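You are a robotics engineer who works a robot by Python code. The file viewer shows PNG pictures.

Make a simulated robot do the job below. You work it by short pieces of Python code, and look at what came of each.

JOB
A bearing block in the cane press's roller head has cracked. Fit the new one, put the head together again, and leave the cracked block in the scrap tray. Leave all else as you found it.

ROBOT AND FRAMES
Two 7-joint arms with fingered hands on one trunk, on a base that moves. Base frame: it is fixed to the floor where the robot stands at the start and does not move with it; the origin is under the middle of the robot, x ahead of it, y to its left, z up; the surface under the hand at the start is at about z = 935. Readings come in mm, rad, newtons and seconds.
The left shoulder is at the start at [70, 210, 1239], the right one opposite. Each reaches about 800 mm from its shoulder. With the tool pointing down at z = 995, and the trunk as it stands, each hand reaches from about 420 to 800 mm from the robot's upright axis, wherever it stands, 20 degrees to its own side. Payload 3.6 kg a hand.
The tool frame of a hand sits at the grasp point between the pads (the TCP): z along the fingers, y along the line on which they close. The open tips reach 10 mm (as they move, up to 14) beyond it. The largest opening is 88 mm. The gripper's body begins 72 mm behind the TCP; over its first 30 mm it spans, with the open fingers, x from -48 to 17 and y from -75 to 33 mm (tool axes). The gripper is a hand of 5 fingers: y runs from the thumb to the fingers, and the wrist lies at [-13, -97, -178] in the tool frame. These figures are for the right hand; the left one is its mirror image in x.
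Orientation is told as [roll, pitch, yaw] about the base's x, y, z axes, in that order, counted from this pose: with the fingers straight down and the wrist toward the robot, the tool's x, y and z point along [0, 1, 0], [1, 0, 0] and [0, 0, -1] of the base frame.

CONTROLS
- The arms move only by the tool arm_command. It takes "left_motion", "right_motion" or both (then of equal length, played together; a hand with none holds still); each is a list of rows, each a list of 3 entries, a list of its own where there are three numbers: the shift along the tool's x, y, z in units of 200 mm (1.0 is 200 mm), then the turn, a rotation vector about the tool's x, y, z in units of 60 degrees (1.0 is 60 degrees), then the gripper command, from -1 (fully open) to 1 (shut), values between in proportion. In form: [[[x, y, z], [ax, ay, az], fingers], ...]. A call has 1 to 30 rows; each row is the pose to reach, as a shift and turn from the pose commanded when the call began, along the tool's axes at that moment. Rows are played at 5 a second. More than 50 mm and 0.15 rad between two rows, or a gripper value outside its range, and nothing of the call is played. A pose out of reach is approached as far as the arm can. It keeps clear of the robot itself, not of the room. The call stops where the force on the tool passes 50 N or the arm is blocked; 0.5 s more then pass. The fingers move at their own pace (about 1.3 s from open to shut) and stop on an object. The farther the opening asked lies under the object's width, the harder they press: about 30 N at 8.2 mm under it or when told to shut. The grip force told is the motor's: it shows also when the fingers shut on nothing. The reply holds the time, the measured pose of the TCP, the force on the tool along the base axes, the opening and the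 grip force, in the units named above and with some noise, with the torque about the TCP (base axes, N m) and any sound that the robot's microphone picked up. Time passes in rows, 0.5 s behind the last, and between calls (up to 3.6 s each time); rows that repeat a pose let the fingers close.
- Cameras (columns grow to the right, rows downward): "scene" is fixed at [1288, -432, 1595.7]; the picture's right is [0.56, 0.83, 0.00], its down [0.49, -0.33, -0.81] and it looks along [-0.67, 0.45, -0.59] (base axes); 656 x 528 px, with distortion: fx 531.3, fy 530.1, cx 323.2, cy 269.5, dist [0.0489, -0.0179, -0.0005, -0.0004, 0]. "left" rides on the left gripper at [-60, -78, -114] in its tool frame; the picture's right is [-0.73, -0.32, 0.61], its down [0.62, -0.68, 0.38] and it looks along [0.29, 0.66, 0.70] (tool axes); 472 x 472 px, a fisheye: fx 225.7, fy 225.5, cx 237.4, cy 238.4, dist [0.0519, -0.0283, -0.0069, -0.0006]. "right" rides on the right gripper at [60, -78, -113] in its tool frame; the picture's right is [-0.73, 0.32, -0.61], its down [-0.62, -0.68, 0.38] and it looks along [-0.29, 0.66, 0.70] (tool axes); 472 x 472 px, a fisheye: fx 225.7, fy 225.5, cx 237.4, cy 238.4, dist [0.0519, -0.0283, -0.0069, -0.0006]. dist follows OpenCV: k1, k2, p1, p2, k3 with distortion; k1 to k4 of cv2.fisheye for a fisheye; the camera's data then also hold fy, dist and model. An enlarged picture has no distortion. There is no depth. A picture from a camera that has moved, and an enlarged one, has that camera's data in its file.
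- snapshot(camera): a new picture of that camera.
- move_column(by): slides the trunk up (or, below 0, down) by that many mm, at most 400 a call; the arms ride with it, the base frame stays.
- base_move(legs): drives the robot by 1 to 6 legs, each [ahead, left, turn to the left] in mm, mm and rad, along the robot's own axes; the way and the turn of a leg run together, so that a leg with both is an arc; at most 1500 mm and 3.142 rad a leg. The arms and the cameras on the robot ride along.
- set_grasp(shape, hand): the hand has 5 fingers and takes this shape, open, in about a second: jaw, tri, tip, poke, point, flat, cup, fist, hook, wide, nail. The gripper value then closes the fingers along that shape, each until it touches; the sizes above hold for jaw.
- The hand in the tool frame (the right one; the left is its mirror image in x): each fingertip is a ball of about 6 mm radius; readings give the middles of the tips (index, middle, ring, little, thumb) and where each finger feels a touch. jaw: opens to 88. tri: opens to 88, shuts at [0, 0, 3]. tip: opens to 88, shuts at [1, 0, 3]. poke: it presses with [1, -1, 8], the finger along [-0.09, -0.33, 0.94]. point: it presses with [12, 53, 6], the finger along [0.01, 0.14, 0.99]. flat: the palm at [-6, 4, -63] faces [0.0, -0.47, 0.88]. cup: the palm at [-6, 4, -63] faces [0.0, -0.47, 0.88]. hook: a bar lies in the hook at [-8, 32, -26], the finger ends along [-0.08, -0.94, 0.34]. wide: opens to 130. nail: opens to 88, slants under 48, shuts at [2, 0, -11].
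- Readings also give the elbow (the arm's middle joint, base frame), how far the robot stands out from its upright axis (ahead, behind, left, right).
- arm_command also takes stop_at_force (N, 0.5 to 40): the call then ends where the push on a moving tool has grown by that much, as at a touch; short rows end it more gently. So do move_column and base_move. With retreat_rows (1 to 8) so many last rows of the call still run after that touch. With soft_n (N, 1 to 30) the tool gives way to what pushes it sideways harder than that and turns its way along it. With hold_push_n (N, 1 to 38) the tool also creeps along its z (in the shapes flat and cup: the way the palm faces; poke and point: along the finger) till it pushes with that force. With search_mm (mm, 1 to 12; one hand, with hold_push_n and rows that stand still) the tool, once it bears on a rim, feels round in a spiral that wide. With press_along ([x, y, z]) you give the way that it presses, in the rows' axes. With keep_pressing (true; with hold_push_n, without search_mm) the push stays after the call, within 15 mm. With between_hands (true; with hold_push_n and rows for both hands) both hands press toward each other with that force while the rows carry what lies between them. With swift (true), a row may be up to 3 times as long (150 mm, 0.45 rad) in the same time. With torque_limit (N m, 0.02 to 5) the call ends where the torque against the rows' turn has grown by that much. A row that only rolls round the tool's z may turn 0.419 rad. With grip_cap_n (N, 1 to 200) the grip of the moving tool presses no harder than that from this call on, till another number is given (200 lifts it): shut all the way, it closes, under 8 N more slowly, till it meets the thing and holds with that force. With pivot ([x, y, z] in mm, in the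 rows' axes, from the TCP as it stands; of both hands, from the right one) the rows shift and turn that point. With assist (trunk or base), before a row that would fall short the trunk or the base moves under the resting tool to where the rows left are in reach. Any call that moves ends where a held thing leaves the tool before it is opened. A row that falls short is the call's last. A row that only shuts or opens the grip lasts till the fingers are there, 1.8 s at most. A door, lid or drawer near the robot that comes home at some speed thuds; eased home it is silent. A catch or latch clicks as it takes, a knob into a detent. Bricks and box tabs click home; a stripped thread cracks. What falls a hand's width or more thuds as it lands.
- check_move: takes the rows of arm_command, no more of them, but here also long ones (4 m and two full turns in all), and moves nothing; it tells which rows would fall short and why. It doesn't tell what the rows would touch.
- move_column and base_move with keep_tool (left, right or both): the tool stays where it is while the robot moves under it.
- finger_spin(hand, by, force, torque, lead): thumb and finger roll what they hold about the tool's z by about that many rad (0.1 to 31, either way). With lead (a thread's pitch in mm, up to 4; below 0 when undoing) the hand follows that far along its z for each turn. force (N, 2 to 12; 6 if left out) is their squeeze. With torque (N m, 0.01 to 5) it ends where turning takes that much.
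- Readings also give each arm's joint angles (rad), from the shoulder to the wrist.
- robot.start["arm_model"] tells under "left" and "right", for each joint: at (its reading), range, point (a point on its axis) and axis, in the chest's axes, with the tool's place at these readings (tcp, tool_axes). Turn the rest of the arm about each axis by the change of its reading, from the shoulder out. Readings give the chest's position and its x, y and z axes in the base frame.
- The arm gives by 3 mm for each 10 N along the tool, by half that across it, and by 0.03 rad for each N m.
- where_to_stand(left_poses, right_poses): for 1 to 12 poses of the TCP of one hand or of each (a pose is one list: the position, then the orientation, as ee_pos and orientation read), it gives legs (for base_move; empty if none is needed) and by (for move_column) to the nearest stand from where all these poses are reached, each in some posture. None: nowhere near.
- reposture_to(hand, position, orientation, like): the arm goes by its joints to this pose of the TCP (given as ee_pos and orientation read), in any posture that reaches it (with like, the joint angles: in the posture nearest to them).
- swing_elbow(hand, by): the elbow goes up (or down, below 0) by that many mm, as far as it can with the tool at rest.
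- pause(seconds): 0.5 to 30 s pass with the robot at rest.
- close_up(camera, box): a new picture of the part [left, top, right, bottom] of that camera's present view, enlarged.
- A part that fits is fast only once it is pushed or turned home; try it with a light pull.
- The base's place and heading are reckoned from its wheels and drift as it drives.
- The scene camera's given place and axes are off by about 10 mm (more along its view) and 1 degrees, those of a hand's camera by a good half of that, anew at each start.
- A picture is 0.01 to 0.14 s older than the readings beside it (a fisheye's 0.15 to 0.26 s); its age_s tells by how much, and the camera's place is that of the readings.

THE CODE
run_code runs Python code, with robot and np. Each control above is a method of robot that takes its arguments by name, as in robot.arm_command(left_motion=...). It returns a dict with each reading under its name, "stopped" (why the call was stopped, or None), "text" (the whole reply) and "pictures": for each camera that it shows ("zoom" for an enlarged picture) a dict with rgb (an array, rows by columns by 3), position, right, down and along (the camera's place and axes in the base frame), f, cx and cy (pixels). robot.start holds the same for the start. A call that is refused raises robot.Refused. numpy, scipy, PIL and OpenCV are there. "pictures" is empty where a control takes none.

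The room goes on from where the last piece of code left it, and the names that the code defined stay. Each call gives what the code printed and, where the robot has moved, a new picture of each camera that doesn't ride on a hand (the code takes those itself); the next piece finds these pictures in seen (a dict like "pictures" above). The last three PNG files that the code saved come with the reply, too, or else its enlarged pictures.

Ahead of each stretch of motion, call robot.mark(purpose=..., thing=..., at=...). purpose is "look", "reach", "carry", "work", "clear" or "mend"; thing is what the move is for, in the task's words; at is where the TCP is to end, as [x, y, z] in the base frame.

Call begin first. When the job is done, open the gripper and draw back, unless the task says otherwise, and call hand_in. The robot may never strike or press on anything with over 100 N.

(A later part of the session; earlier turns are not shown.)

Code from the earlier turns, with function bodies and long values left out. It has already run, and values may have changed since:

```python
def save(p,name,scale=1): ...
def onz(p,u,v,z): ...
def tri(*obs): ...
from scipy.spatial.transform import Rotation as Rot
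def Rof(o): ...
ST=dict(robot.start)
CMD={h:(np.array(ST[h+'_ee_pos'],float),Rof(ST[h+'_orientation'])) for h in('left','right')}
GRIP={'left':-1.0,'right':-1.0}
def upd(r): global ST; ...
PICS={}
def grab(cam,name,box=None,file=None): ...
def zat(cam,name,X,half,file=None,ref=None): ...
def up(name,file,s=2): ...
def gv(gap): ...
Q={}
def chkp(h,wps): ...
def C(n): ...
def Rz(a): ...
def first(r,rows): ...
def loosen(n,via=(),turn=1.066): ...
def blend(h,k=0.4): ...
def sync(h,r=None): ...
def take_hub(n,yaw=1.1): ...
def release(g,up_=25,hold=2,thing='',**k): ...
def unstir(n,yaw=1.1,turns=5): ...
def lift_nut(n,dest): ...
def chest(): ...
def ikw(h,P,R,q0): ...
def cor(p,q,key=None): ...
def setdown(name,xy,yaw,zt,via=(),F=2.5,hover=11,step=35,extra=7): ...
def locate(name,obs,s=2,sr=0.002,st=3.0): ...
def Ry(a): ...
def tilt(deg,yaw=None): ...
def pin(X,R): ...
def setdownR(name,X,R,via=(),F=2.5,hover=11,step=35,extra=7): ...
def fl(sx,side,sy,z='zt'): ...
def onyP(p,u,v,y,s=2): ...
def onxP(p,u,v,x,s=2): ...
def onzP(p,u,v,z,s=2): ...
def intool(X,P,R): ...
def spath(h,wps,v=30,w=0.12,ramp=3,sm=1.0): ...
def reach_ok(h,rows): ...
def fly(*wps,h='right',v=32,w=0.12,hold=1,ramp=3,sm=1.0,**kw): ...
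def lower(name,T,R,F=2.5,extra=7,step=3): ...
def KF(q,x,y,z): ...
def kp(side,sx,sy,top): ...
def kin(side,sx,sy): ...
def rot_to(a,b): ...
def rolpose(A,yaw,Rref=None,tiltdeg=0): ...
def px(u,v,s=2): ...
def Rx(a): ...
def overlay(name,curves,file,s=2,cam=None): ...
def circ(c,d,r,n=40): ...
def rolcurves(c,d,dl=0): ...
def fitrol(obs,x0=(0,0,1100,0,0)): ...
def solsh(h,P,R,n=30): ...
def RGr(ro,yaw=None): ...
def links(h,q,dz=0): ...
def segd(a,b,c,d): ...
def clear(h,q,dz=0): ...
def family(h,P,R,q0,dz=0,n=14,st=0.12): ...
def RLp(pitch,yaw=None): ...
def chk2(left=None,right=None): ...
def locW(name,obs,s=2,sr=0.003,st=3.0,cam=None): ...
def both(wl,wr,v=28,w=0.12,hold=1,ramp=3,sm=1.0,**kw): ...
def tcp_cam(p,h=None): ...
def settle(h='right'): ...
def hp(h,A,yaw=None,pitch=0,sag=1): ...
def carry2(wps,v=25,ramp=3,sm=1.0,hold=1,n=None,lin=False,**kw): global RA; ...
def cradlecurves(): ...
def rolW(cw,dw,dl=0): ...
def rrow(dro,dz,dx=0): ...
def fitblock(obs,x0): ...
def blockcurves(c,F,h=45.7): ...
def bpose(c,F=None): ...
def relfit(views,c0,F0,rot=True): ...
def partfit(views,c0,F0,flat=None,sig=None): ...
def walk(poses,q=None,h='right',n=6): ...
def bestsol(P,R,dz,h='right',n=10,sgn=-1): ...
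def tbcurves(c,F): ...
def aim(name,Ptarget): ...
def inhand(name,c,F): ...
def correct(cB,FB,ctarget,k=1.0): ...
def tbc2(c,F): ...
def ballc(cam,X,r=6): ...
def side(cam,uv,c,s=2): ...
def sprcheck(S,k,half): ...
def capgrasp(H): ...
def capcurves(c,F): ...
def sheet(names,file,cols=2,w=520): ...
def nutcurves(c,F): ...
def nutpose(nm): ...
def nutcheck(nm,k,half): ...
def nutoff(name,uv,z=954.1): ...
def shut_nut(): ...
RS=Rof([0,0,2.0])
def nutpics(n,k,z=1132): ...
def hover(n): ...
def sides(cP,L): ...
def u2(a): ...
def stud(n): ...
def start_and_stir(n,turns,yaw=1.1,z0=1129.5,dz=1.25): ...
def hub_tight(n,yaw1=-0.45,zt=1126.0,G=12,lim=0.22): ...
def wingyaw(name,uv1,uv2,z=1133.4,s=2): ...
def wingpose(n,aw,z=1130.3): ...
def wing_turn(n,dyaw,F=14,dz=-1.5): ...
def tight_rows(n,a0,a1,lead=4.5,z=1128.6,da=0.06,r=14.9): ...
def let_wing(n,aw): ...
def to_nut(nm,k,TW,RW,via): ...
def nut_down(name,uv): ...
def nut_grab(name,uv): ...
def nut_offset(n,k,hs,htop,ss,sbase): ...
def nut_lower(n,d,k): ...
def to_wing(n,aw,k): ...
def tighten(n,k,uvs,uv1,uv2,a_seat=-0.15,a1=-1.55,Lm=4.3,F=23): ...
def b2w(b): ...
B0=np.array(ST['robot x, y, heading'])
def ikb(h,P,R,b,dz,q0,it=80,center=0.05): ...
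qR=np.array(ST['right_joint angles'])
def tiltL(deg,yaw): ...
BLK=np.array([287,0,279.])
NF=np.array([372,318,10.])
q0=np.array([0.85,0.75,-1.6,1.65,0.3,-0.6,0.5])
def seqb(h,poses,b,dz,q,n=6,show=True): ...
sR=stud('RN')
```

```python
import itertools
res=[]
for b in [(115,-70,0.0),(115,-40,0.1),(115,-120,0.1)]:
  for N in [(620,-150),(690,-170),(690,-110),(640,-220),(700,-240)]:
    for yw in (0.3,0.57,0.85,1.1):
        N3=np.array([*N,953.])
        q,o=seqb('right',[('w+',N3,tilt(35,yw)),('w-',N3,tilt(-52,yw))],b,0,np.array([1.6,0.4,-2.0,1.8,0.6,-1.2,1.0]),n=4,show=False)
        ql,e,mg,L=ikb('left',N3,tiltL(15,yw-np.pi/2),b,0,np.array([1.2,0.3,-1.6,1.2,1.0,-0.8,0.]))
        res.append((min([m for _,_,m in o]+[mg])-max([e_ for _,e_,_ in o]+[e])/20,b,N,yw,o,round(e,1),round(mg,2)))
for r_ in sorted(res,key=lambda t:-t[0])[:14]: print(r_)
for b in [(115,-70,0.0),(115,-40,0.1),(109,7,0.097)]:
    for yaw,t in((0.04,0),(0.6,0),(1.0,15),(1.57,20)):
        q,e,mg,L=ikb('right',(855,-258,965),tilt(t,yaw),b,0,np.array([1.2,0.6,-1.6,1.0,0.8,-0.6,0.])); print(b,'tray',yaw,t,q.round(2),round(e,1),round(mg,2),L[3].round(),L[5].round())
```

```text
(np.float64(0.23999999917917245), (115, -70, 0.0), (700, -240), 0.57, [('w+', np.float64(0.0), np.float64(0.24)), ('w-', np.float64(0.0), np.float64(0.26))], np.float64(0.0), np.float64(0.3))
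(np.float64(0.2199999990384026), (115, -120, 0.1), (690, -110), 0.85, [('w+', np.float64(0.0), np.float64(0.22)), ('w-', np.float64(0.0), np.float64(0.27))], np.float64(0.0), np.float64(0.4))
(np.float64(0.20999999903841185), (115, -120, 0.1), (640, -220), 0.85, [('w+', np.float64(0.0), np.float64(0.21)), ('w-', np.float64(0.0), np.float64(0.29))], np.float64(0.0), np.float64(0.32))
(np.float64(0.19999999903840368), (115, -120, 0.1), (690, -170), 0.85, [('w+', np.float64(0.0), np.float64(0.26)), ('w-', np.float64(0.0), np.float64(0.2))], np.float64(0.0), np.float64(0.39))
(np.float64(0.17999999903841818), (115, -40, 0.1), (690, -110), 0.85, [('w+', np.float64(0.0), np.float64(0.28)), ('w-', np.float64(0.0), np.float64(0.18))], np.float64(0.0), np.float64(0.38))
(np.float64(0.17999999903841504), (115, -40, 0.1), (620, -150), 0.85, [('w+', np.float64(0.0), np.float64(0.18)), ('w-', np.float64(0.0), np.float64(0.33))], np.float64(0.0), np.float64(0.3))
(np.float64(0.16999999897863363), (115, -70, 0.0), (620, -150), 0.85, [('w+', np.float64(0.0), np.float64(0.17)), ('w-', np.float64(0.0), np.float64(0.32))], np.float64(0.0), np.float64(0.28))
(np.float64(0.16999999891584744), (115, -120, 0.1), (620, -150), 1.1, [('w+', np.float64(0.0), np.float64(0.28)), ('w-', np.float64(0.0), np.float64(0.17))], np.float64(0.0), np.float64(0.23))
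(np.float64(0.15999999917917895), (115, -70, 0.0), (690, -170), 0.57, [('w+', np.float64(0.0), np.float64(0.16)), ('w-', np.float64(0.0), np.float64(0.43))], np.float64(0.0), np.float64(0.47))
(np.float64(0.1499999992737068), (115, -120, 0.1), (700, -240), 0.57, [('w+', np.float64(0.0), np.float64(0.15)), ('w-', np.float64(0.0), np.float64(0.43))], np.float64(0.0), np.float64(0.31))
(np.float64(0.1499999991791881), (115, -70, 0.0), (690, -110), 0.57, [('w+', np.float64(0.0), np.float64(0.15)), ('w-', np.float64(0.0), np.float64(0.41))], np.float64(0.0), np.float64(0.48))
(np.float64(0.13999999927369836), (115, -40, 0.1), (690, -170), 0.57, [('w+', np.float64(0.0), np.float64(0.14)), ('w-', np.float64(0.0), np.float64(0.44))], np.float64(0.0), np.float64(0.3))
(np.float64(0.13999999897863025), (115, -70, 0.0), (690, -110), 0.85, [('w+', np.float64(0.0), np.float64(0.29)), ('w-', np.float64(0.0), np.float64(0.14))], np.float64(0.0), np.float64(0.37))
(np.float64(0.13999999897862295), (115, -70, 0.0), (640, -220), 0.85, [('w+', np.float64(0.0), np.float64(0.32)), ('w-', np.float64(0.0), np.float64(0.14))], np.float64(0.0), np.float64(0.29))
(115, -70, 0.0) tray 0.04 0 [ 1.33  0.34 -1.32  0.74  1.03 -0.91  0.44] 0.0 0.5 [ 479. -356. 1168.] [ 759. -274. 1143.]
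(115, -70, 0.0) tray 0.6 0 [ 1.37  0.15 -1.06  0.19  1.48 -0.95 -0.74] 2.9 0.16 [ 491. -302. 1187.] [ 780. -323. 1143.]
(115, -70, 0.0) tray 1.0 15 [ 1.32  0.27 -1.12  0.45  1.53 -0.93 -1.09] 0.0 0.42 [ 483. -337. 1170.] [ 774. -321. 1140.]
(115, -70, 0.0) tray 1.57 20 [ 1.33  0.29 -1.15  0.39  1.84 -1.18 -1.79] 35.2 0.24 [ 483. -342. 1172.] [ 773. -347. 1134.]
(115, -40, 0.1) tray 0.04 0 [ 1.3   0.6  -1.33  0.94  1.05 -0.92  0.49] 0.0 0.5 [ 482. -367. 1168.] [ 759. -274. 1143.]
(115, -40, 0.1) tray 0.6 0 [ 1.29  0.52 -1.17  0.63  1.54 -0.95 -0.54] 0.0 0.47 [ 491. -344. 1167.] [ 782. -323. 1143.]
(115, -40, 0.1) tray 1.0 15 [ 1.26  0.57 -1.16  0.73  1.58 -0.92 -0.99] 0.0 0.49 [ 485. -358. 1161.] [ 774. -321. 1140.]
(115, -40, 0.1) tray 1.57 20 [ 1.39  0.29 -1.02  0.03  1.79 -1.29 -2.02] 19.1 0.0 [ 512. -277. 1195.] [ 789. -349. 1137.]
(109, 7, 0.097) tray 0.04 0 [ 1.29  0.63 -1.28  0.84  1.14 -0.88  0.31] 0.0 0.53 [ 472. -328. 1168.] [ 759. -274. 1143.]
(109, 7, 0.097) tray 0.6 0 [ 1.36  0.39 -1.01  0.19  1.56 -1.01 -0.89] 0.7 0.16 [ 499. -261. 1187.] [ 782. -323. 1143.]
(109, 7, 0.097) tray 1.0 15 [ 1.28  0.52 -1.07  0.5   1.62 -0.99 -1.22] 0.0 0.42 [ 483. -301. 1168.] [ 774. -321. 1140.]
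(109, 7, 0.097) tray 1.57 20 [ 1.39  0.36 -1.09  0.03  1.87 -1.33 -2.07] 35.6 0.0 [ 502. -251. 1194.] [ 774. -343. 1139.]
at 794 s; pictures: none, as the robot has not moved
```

```python
p=cor(PICS['R1_base'],Q); s=600/472
print('slot corner',onz(p,*px(225,520,s),263).round(),onz(p,*px(0,505,s),263).round(),'front',onz(p,*px(320,188,s),263).round(),onz(p,*px(430,240,s),263).round(),onz(p,*px(230,188,s),263).round(),onz(p,*px(290,580,s),263).round(),onz(p,*px(0,350,s),263).round())
for dz in(-600,-680,-760):
    for t in(10,20,30):
        q,e,mg,L=ikb('left',NF,tiltL(t,-1.57),(-110,-14,0.097),dz,q0); print(dz,t,q.round(2),round(e,1),round(mg,2),L[3].round(),L[5].round())
zat('left','L175_b2',(287,0,290),14); PICS['L175_b2']['rgb']=((PICS['L175_b2']['rgb']/255.)**1.5*255).astype(np.uint8)
zat('right','R175_b2',(287,0,290),14)
sheet(['L175_b2','R175_b2'],'a.png',2,600)
p=robot.snapshot(camera='left')['pictures']['left']; save({'rgb':((p['rgb']/255.)**3*255).astype(np.uint8)},'b.png',2)
```

```text
slot corner [ -43. -118.  263.] [-42.  95. 263.] front [230.  57. 263.] [ 212. -141.  263.] [205. 155. 263.] [ -78. -231.  263.] [ 48. 211. 263.]
-600 10 [ 0.84  0.42 -2.1   0.34 -0.05  0.93  0.6 ] 50.9 0.31 [139. 322. 429.] [322. 399. 214.]
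-600 20 [ 0.78  0.45 -1.89  0.37 -0.1   0.84  0.4 ] 33.7 0.33 [125. 329. 421.] [302. 404. 200.]
-600 30 [ 0.67  0.37 -1.57  0.16 -0.2   0.91  0.16] 20.7 0.13 [117. 302. 401.] [281. 407. 182.]
-680 10 [ 0.87  0.57 -1.6   0.56 -0.7   0.96  0.87] 0.0 0.45 [137. 362. 377.] [353. 415. 187.]
-680 20 [ 0.84  0.7  -1.62  0.8  -0.58  0.75  0.71] 0.0 0.66 [112. 394. 383.] [323. 415. 181.]
-680 30 [ 0.78  0.77 -1.59  0.91 -0.4   0.61  0.44] 0.0 0.8 [ 91. 409. 381.] [294. 415. 170.]
-760 10 [ 1.02  0.84 -1.65  1.07 -0.84  0.87  1.16] 0.0 0.54 [113. 428. 354.] [353. 415. 187.]
-760 20 [ 1.    0.93 -1.67  1.21 -0.75  0.67  1.  ] 0.0 0.74 [ 92. 445. 359.] [323. 415. 181.]
-760 30 [ 0.97  0.99 -1.7   1.3  -0.56  0.5   0.71] 0.0 0.86 [ 75. 455. 360.] [294. 415. 170.]
at 794 s; pictures: a.png, b.png
```

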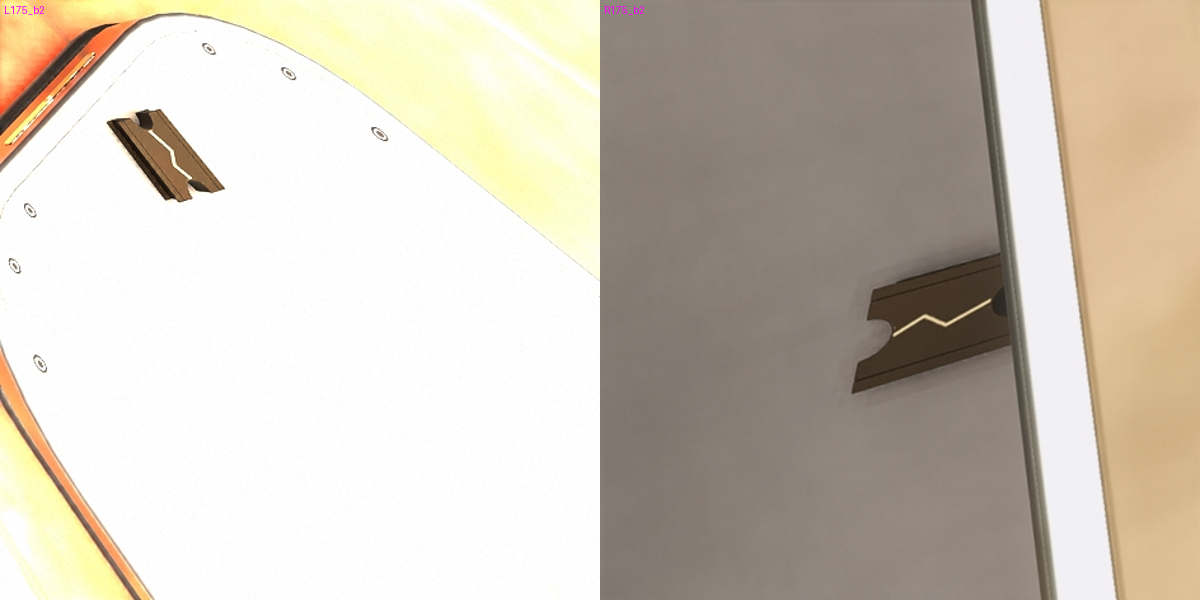

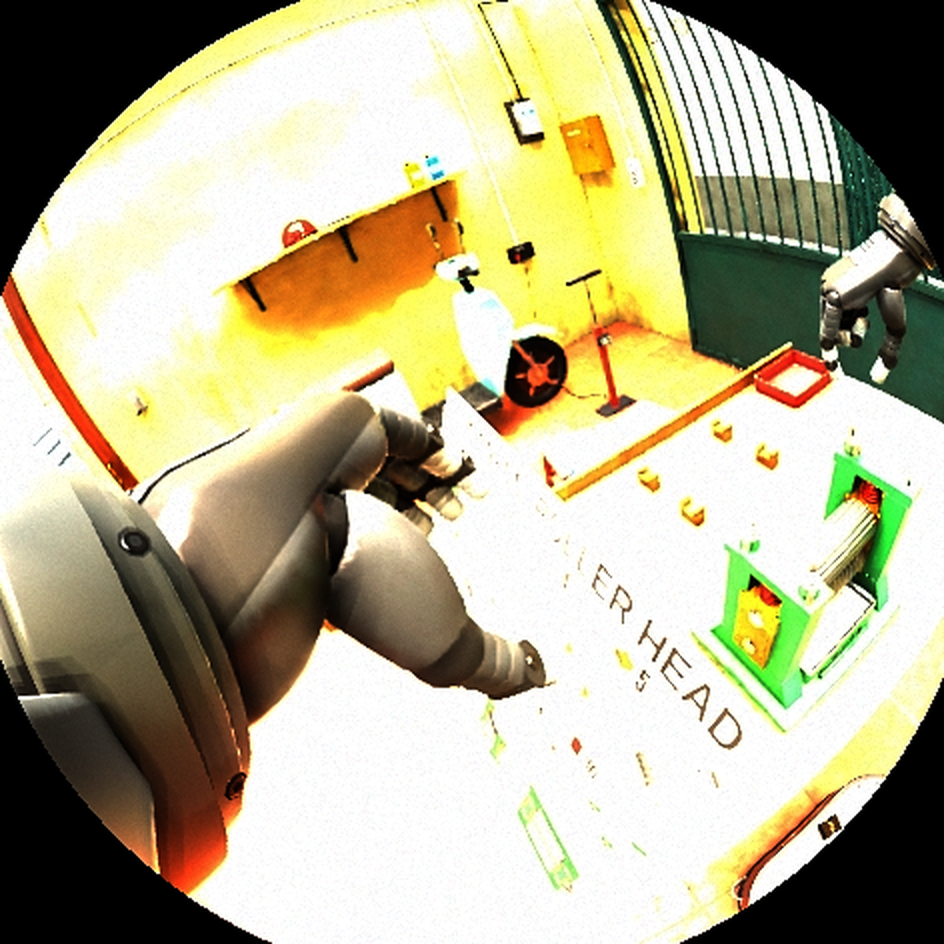

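```python
robot.mark(purpose='mend',thing='cracked block and fallen wing nut',at=[386,-14,1189])
r=upd(robot.base_move(legs=[[-220,0,0]]))
print(r['stopped'],r['robot x, y, heading'],r['right_ee_pos'],r['left_ee_pos'],r['chest position'],r['stands out']); print(r['text'][-400:])
B1=np.array(r['robot x, y, heading'])
def rebook(b0,b1,dz=0):
    A0,o0=b2w(b0); A1,o1=b2w(b1)
    for h in CMD: CMD[h]=(A1@A0.T@(CMD[h][0]-o0)+o1+[0,0,dz],A1@A0.T@CMD[h][1])
    return lambda X: A1@A0.T@(np.array(X,float)-o0)+o1
mv=rebook(B0,B1); BLK=mv(BLK); B0=B1; print(BLK,CMD['right'][0],CMD['left'][0])
zat('right','R176_b',BLK,22); zat('left','L176_b',BLK,22); zat('right','R176_n',NF,16); zat('left','L176_n',NF,16)
for nm in('L176_b','L176_n'): PICS[nm]['rgb']=((PICS[nm]['rgb']/255.)**2*255).astype(np.uint8)
sheet(['R176_b','L176_b','R176_n','L176_n'],'a.png',2,560)
```

```text
None [-108.9, -15.7, 0.1] [384.9, -14.0, 1187.8] [324.6, 322.1, 1280.4] [-105.5, -13.9, 1232.2] [537.0, 267.0, 578.0, 434.0]
t_joint angles: [2.346, 0.606, -2.056, 1.953, 1.731, -0.836, 0.726]
right_elbow: [192.7, -350.7, 1409.7]
trunk travel left (down, up): [-768.0, 172.0]
robot x, y, heading: [-108.9, -15.7, 0.1]
stands out: [537.0, 267.0, 578.0, 434.0]
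chest position: [-105.5, -13.9, 1232.2]
chest axes: [[0.9954, 0.0956, -0.0031], [-0.0956, 0.9954, -0.0009], [0.003, 0.0012, 1.0]]
stops so far: 1, the hardest at 58 N
[ 69.02 -22.17 279.  ] [ 387.02  -14.76 1188.86] [ 325.98  323.61 1280.  ]
at 797 s; pictures: scene, a.png
```

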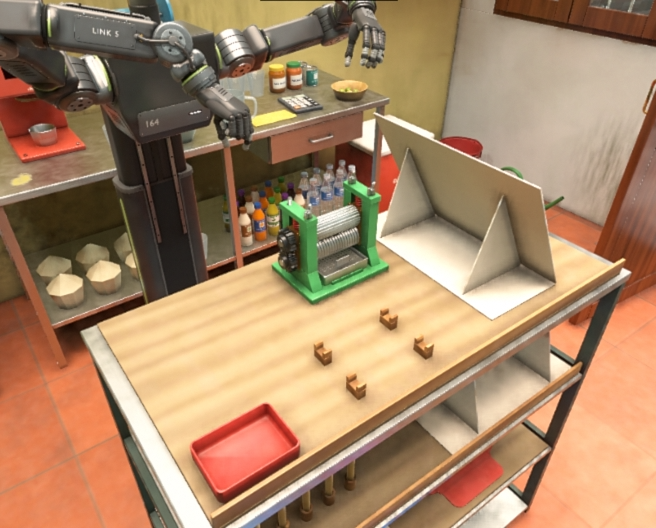

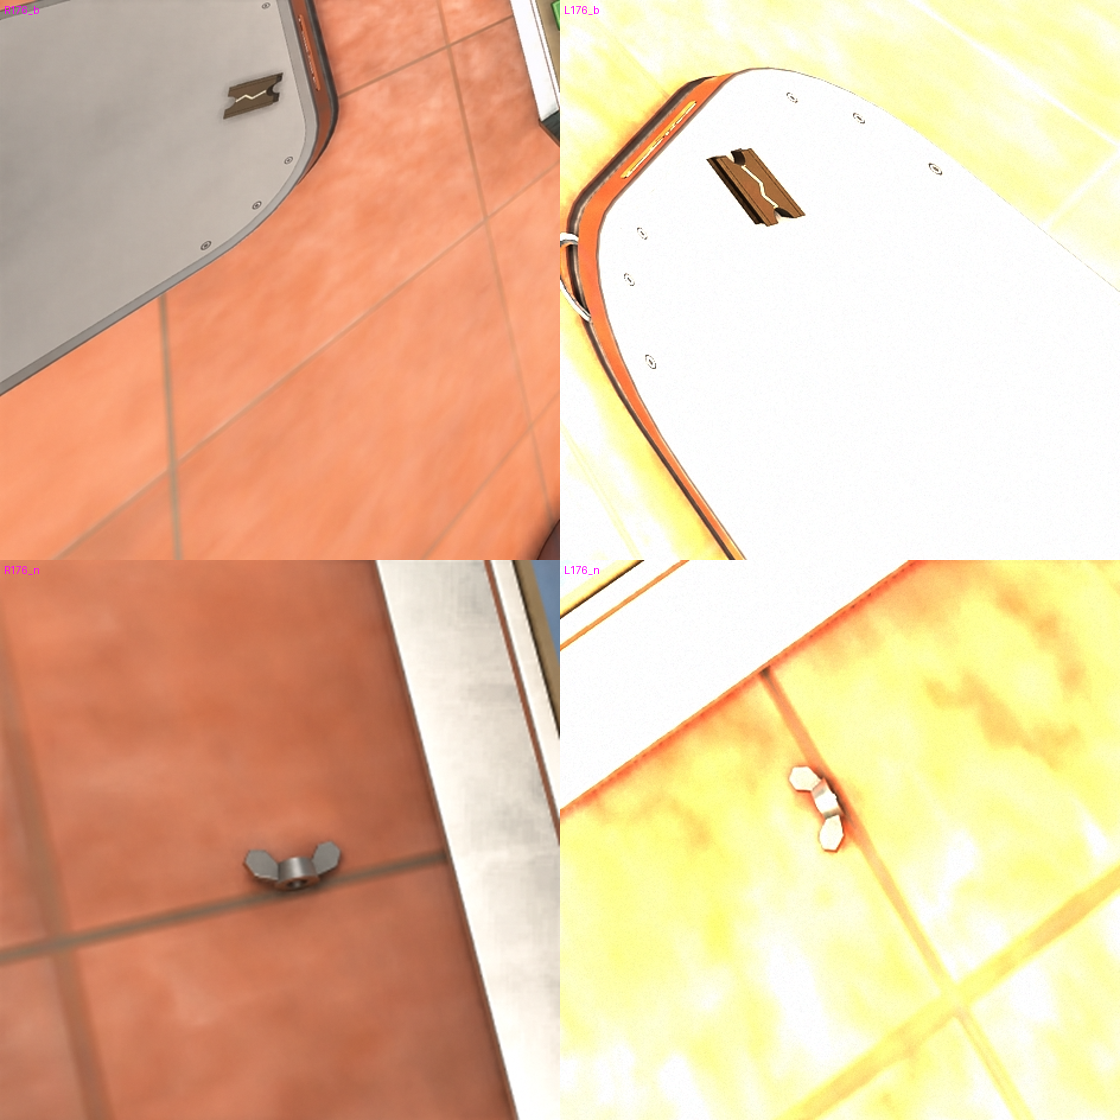

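```python
s=560/472
cR,cL=C('R176_b'),C('L176_b')
for a,b in [((229,86),(773-560,226)),((223,119),(804-560,215)),((283,73),(717-560,156)),((278,100),(752-560,149))]:
    print(tri((cR,*px(*a,s)),(cL,*px(*b,s))))
cR,cL=C('R176_n'),C('L176_n')
for a,b in [((262,862-560),(831-560,834-560)),((327,855-560),(801-560,778-560)),((295,868-560),(825-560,800-560))]:
    print(tri((cR,*px(*a,s)),(cL,*px(*b,s))),onz(cR,*px(*a,s),7).round(1),onz(cL,*px(*b,s),7).round(1))
for z in(60,100,150,200): print(z,onz(cR,*px(378,0,s),z).round(),onz(cR,*px(518,559,s),z).round(),onz(cL,*px(0,245,s),z).round(),onz(cL,*px(352,0,s),z).round())
grab('right','R176',None,'a.png'); zat('left','L176_w',(420,200,400),70); PICS['L176_w']['rgb']=((PICS['L176_w']['rgb']/255.)**3*255).astype(np.uint8); up('L176_w','b.png',2)
```

```text
(array([ 46.3,  -4.3, 304.9]), [4.1, 4.1])
(array([ 35.8, -46.5, 280.5]), [2.3, 2.3])
(array([ 91.8, -15.3, 287.5]), [5.3, 5.3])
(array([ 84. , -52.4, 286.1]), [6.1, 6.1])
(array([355. , 315.2,  22.5]), [3.7, 3.7]) [359.5 319.9   7. ] [352.8 314.5   7. ]
(array([380. , 314.9,  13.2]), [3.4, 3.4]) [383.9 317.2   7. ] [377.4 314.4   7. ]
(array([366.7, 308.9,  23.6]), [3.5, 3.5]) [371.1 313.8   7. ] [365.  308.2   7. ]
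60 [421. 448.  60.] [430. 159.  60.] [414. 445.  60.] [421. 195.  60.]
100 [417. 433. 100.] [426. 153. 100.] [408. 441. 100.] [414. 199. 100.]
150 [411. 414. 150.] [420. 146. 150.] [400. 437. 150.] [407. 204. 150.]
200 [406. 396. 200.] [414. 139. 200.] [393. 432. 200.] [399. 208. 200.]
at 797 s; pictures: a.png, b.png
```

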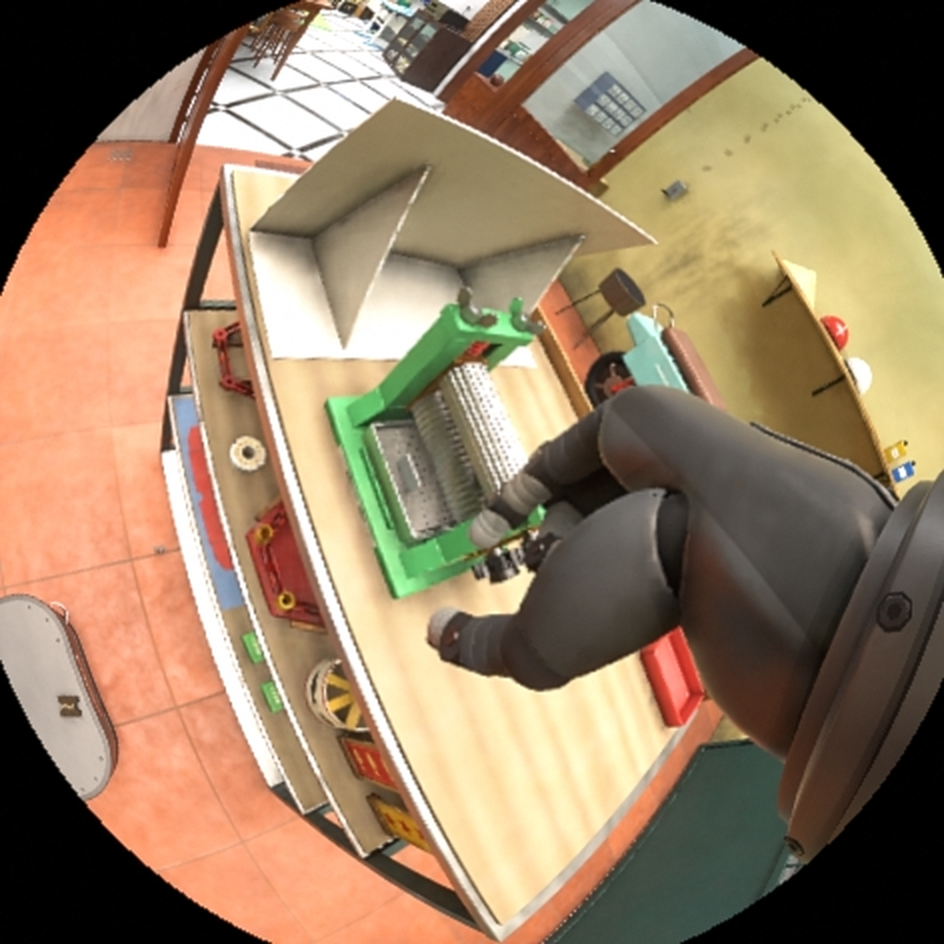

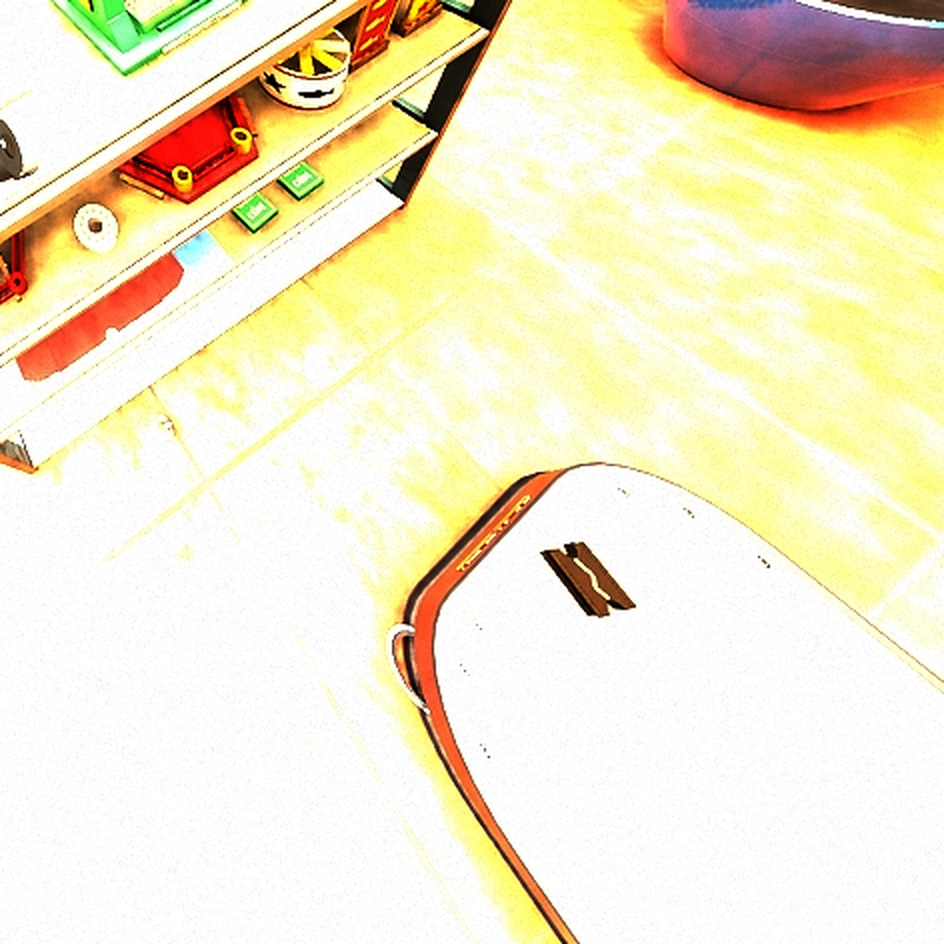

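```python
c=C('L176_w')
print([onz(c,*px(*uv),0).round() for uv in [(668,55),(740,97),(820,110),(940,85)]])
print([onz(c,*px(*uv),0).round() for uv in [(403,207),(30,470)]],[onz(c,*px(*uv),60).round() for uv in [(403,207),(30,470)]])
zat('left','L176_p',(100,-800,500),70); PICS['L176_p']['rgb']=((PICS['L176_p']['rgb']/255.)**2.5*255).astype(np.uint8); up('L176_p','a.png',2)
```

```text
[array([  424., -1114.,     0.]), array([  314., -1084.,     0.]), array([  244., -1137.,     0.]), array([  190., -1318.,     0.])]
[array([ 447., -384.,    0.]), array([416., 596.,   0.])] [array([ 437., -354.,   60.]), array([408., 584.,  60.])]
at 797 s; pictures: a.png
```

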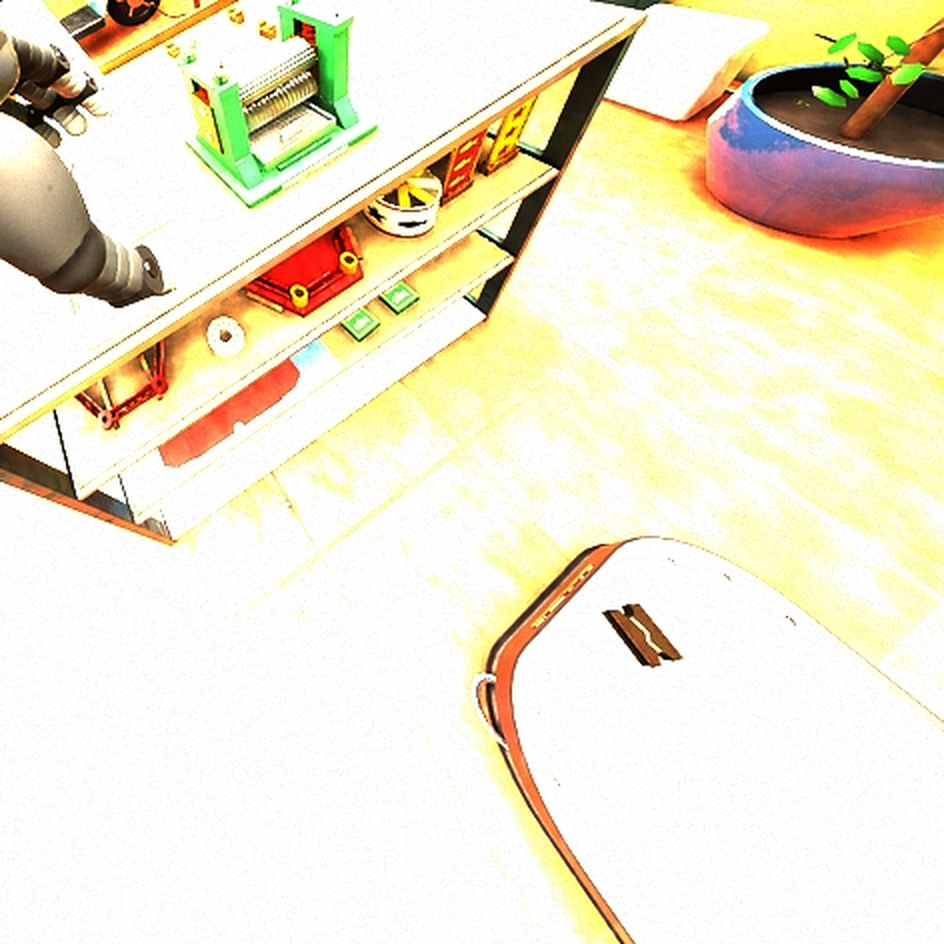

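```python
s=560/472
cR,cL=C('R176_b'),C('L176_b')
cr=[onz(cR,*px(*a,s),295) for a in [(229,86),(223,119),(283,73),(278,100)]]; cl=[onz(cL,*px(*b,s),295) for b in [(213,226),(244,215),(157,156),(192,149)]]
print(np.round(cr,1),np.mean(cr,0),np.round(cl,1),np.mean(cl,0))
BLK=np.r_[np.mean(cr,0)[:2]*0.6+np.mean(cl,0)[:2]*0.4,279.]; NF=np.array([368,312,10.])
RB=tilt(-8,1.36); RN_=tiltL(20,-1.6)
def seqh(h,poses,q=None,n=8):
    q=np.array(ST[h+'_joint angles']) if q is None else q
    return seqb(h,[('now',*CMD[h])]+poses,B0,0,q,n)[0]
q=seqh('right',[('mid',(200,-40,900),tilt(-5,1.15)),('pre',BLK+[0,0,495],RB),('grasp',BLK+[0,0,400],RB)])
q=seqh('left',[('pre',(305,325,890),RN_),('nut',NF+[0,0,740],RN_)])
wr=[((260,-30,960),tilt(-5,1.05),gv(62)),(BLK+[10,0,540],RB,gv(62)),(BLK+[0,0,495],RB,gv(62))]
wl=[((305,325,890),RN_,gv(34))]
L=spath('left',wl,34,0.12); R=spath('right',wr,34,0.12); print(len(L),len(R),chk2(L,R))
print(chkp('right',[(w[0],w[1]) for w in wr]+[(BLK+[0,0,400],RB)]))
```

```text
[[ 48.   -3.2 295. ]
 [ 41.7 -45.5 295. ]
 [ 98.5 -14.1 295. ]
 [ 91.8 -50.7 295. ]] [ 70.02 -28.4  295.  ] [[ 40.8  -8.5 295. ]
 [ 36.  -42.5 295. ]
 [ 87.5 -14.4 295. ]
 [ 79.2 -51.1 295. ]] [ 60.88 -29.12 295.  ]
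  now [ 2.04  0.68 -1.7   1.94  1.56 -1.09  0.73] 0.0 0.32 [ 227. -365. 1345.] [ 321.  -88. 1366.]
  mid [ 1.08  0.93 -1.73  2.41  0.66 -0.85  0.65] 0.0 0.09 [ 183. -427. 1131.] [ 186. -140. 1076.]
  pre [ 0.36  0.83 -1.56  2.24  0.32 -0.77  0.32] 0.0 0.11 [  81. -415. 1018.] [  83. -131.  948.]
  grasp [ 0.15  0.71 -1.41  1.87  0.39 -0.55  0.05] 0.0 0.32 [  41. -390.  984.] [  83. -131.  853.]
  now [ 1.89  1.46 -1.3   1.96  1.85 -1.12  0.47] 0.0 0.3 [ -32.  507. 1258.] [ 201.  417. 1410.]
  pre [ 0.93  1.32 -1.36  1.77  2.05 -0.78 -1.75] 0.0 0.41 [  -1.  498. 1174.] [ 259.  423. 1061.]
  nut [ 0.57  0.81 -0.92  1.15  1.84 -0.93 -2.  ] 0.0 0.48 [  58.  419. 1048.] [322. 410. 921.]
17 19 every row is in reach
every row is in reach
at 797 s; pictures: scene
```

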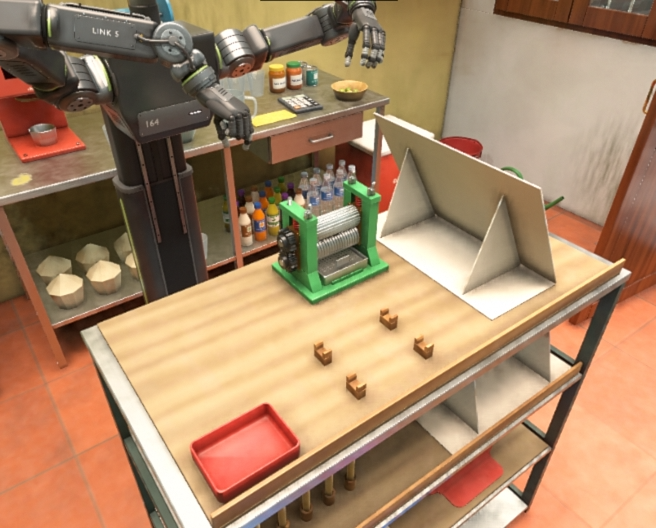

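```python
robot.mark(purpose='mend',thing='cracked block',at=(BLK+[0,0,495]).tolist())
upd(robot.set_grasp(shape='tri',hand='right')); GRIP['right']=-1
upd(robot.set_grasp(shape='tip',hand='left')); GRIP['left']=-1
settle('right'); settle('left')
wr=[((285,-35,905),tilt(-5,1.05),gv(70)),(BLK+[25,0,520],RB,gv(62)),(BLK+[0,0,495],RB,gv(62))]
wl=[((305,325,890),RN_,gv(34))]
r=both(wl,wr,v=34,quiet=True)
for h in CMD: print(h,r['stopped'],r[h+'_ee_pos'],r[h+'_orientation'],r[h+'_joint angles'],r[h+'_elbow'],r[h+'_force'])
print(r['chest position'],r['trunk travel left (down, up)'])
zat('right','R177_b',BLK,30); zat('left','L177_n',NF,16); PICS['L177_n']['rgb']=((PICS['L177_n']['rgb']/255.)**2*255).astype(np.uint8)
sheet(['R177_b','L177_n'],'a.png',2,600)
```

```text
left None [303.6, 327.5, 891.5] [0.347, 0.001, -1.602] [1.557, 1.299, -2.108, 1.778, 2.286, -0.646, -1.892] [17.7, 499.3, 1216.5] [0.4, 0.6, 0.3]
right None [66.6, -26.6, 772.3] [0.142, 0.0, 1.356] [0.97, 0.661, -2.25, 2.234, -0.04, -0.695, 1.07] [196.5, -368.1, 1073.5] [-0.7, 0.0, -1.0]
[-106.9, -14.0, 1233.3] [-768.0, 172.0]
at 804 s; pictures: scene, a.png
```

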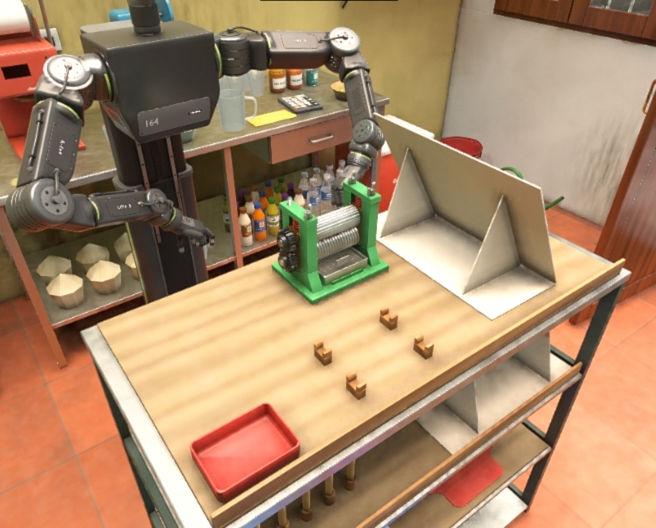

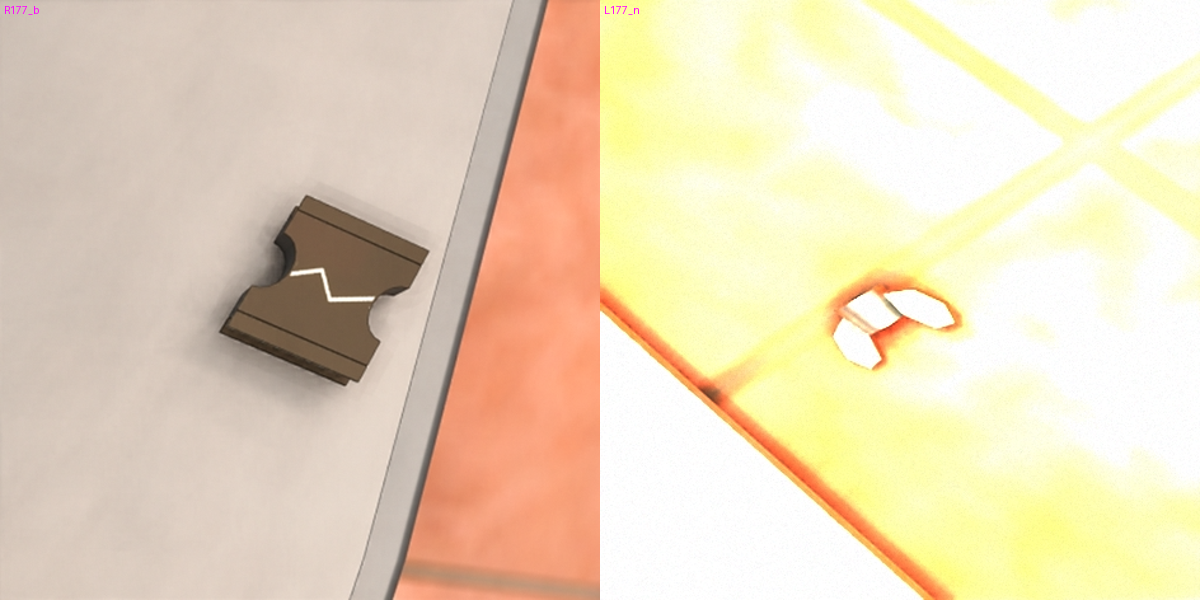

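```python
s=600/472; c=C('R177_b')
P4=np.array([onz(c,*px(*a,s),295) for a in [(306,195),(429,251),(359,381),(232,319)]]); print(P4.round(1),P4.mean(0),[np.linalg.norm(P4[i]-P4[i-1]).round(1) for i in range(4)])
print(np.arctan2(*(P4[0]-P4[3]+P4[1]-P4[2])[1::-1]),np.arctan2(*(P4[1]-P4[0]+P4[2]-P4[3])[1::-1]))
robot.mark(purpose='mend',thing='cracked block',at=(BLK+[0,0,95]).tolist())
r=upd(robot.move_column(by=-400)); print(r['stopped'],r['chest position'],r['right_ee_pos'],r['left_ee_pos'])
for h in CMD: CMD[h]=(CMD[h][0]-[0,0,400],CMD[h][1]); settle(h)
print(CMD['right'][0])
zat('right','R178_b',BLK,60,'a.png'); zat('left','L178_b',BLK+[0,0,30],50); PICS['L178_b']['rgb']=((PICS['L178_b']['rgb']/255.)**2*255).astype(np.uint8); up('R178_b','a.png'); up('L178_b','b.png')
```

```text
[[ 45.   -6.2 295. ]
 [ 88.8 -13.5 295. ]
 [ 82.3 -53.2 295. ]
 [ 39.  -44.1 295. ]] [ 63.77 -29.26 295.  ] [np.float64(38.4), np.float64(44.4), np.float64(40.2), np.float64(44.2)]
1.409982501211955 -0.18581475080095677
None [-107.9, -14.5, 833.7] [65.3, -26.5, 373.6] [305.1, 325.0, 492.0]
[ 65.89 -28.09 373.62]
at 809 s; pictures: scene, a.png, b.png
```

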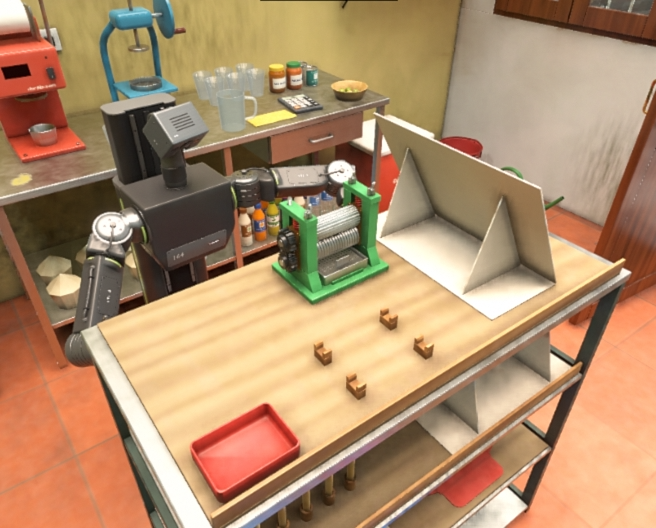

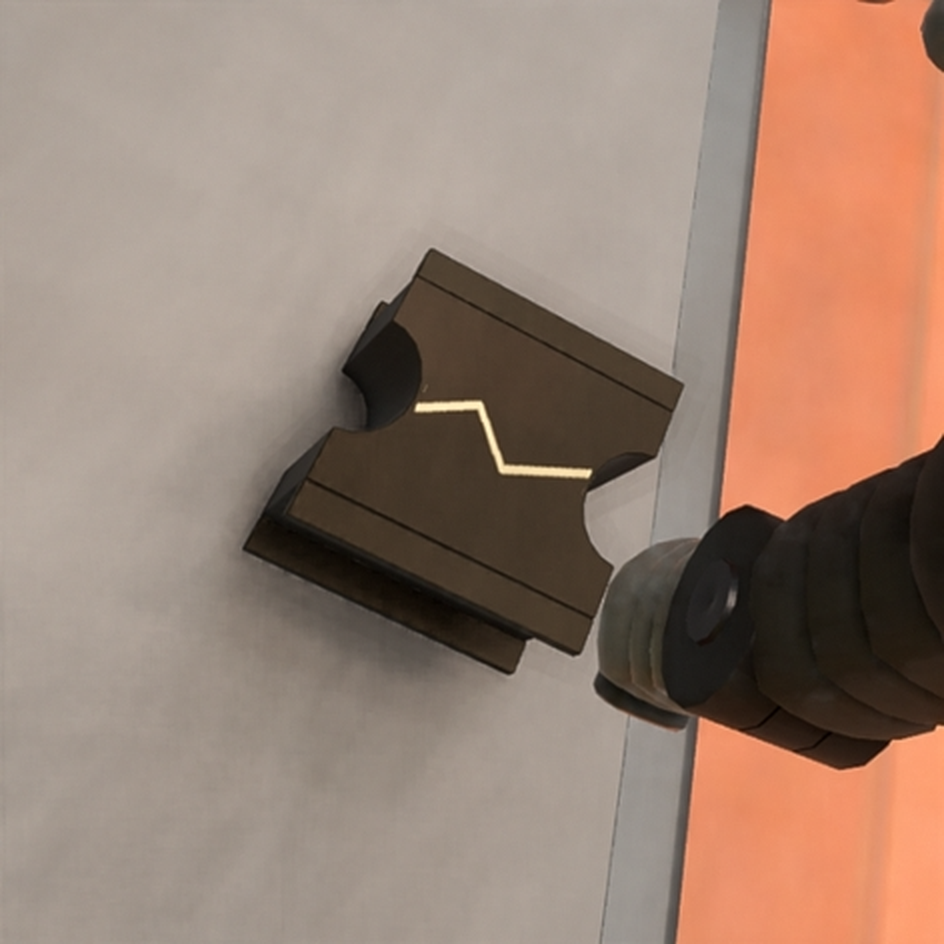

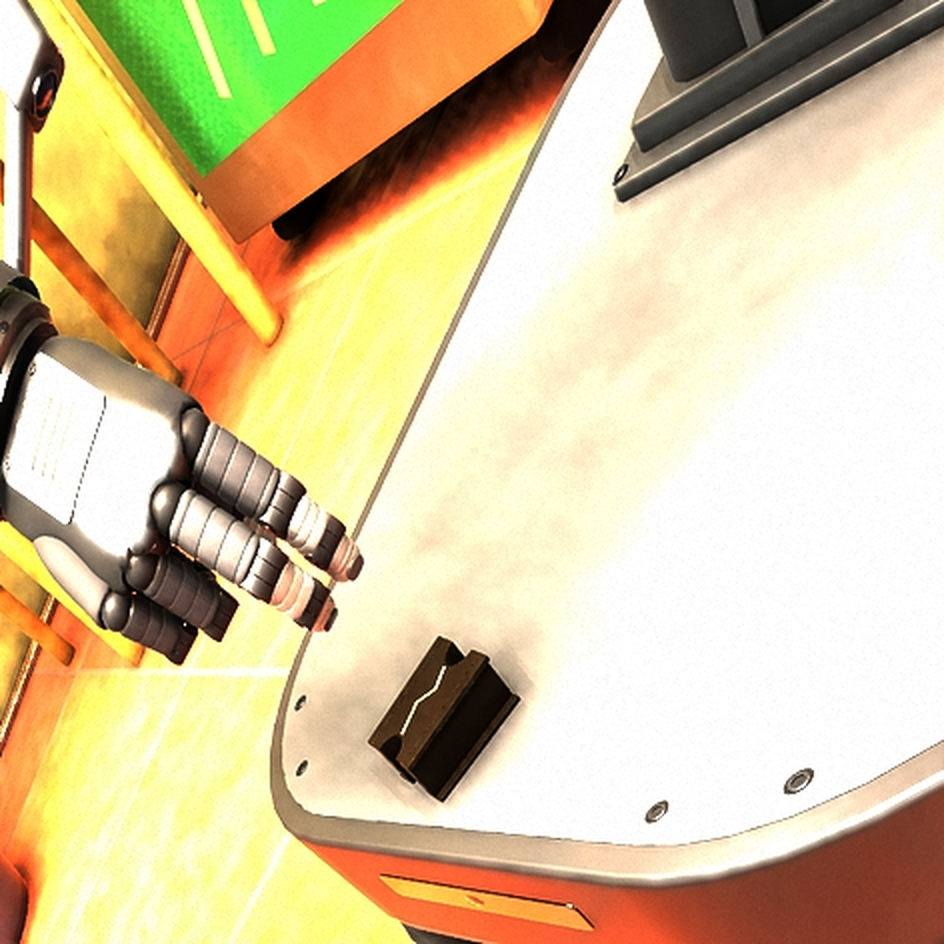

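```python
a,b=22.85,20.8
vR=(C('R178_b'),2,[((-a,b,0),(431,248)),((a,b,0),(685,384)),((a,-b,0),(579,656)),((-a,-b,0),(288,515)),((-a,-b,-31),(242,549)),((a,-b,-31),(513,674))])
vL=(C('L178_b'),2,[((-a,-b,0),(441,636)),((-a,b,0),(487,655)),((a,b,0),(410,770)),((a,-b,0),(368,741)),((-a,b,-31),(521,697)),((a,b,-31),(442,802))])
c1,F1=partfit([vR],np.array([64,-29,295.]),Rz(-0.19),sig=[0.01])
c2,F2=partfit([vR,vL],np.array([64,-29,295.]),Rz(-0.19),sig=[0.01,3])
print(tcp_cam(PICS['R178_b'])[0],CMD['right'][0],ST['right_fingertips'],ST['right_finger_gap'])
```

```text
c [ 64.1 -29.5 277.5] yaw -0.163 F [[0.99, 0.16, -0.01], [-0.16, 0.99, -0.01], [0.0, 0.01, 1.0]] rms 0.59 shifts [array([-0., -0., -0.])]
c [ 64.2 -29.5 277.4] yaw -0.162 F [[0.99, 0.16, 0.0], [-0.16, 0.99, -0.01], [-0.0, 0.01, 1.0]] rms 0.75 shifts [array([ 0.,  0., -0.]), array([-2.2, -0.7,  1.9])]
[ 65.84 -28.56 373.31] [ 65.89 -28.09 373.62] [[7.9, 35.0, 4.4], [-7.8, 36.7, 2.6], [-21.1, -6.1, -47.4], [-30.8, -6.8, -52.2], [-0.8, -37.7, 3.2]] 64.5
at 809 s; pictures: none, as the robot has not moved
```

```python
RB=tilt(-4,1.409); PB=np.array([64.2,-29.5,270.5])+0.9*RB[:,1]; PBc=aim('R178_b',PB)
robot.mark(purpose='mend',thing='cracked block',at=PB.tolist())
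r=fly((PBc+[0,0,35],RB,gv(60)),(PBc,RB,gv(56)),v=24,hold=1,grip_cap_n=20,quiet=True); print(r['right_ee_pos'],r['right_force'],r['right_fingertips'])
zat('right','R179_b',PB,60); zat('left','L179_b',PB,28); PICS['L179_b']['rgb']=((PICS['L179_b']['rgb']/255.)**1.5*255).astype(np.uint8); sheet(['R179_b','L179_b'],'a.png',2,640)
print(tcp_cam(PICS['R179_b'])[0],PB)
```

```text
[65.3, -28.3, 269.5] [-0.3, 0.0, 0.1] [[7.2, 33.7, 4.2], [-7.6, 34.0, 3.0], [-20.4, -6.5, -46.1], [-30.4, -8.2, -50.7], [0.5, -35.1, 2.7]]
[ 65.66 -29.25 269.43] [ 64.34 -28.61 270.5 ]
at 811 s; pictures: scene, a.png
```

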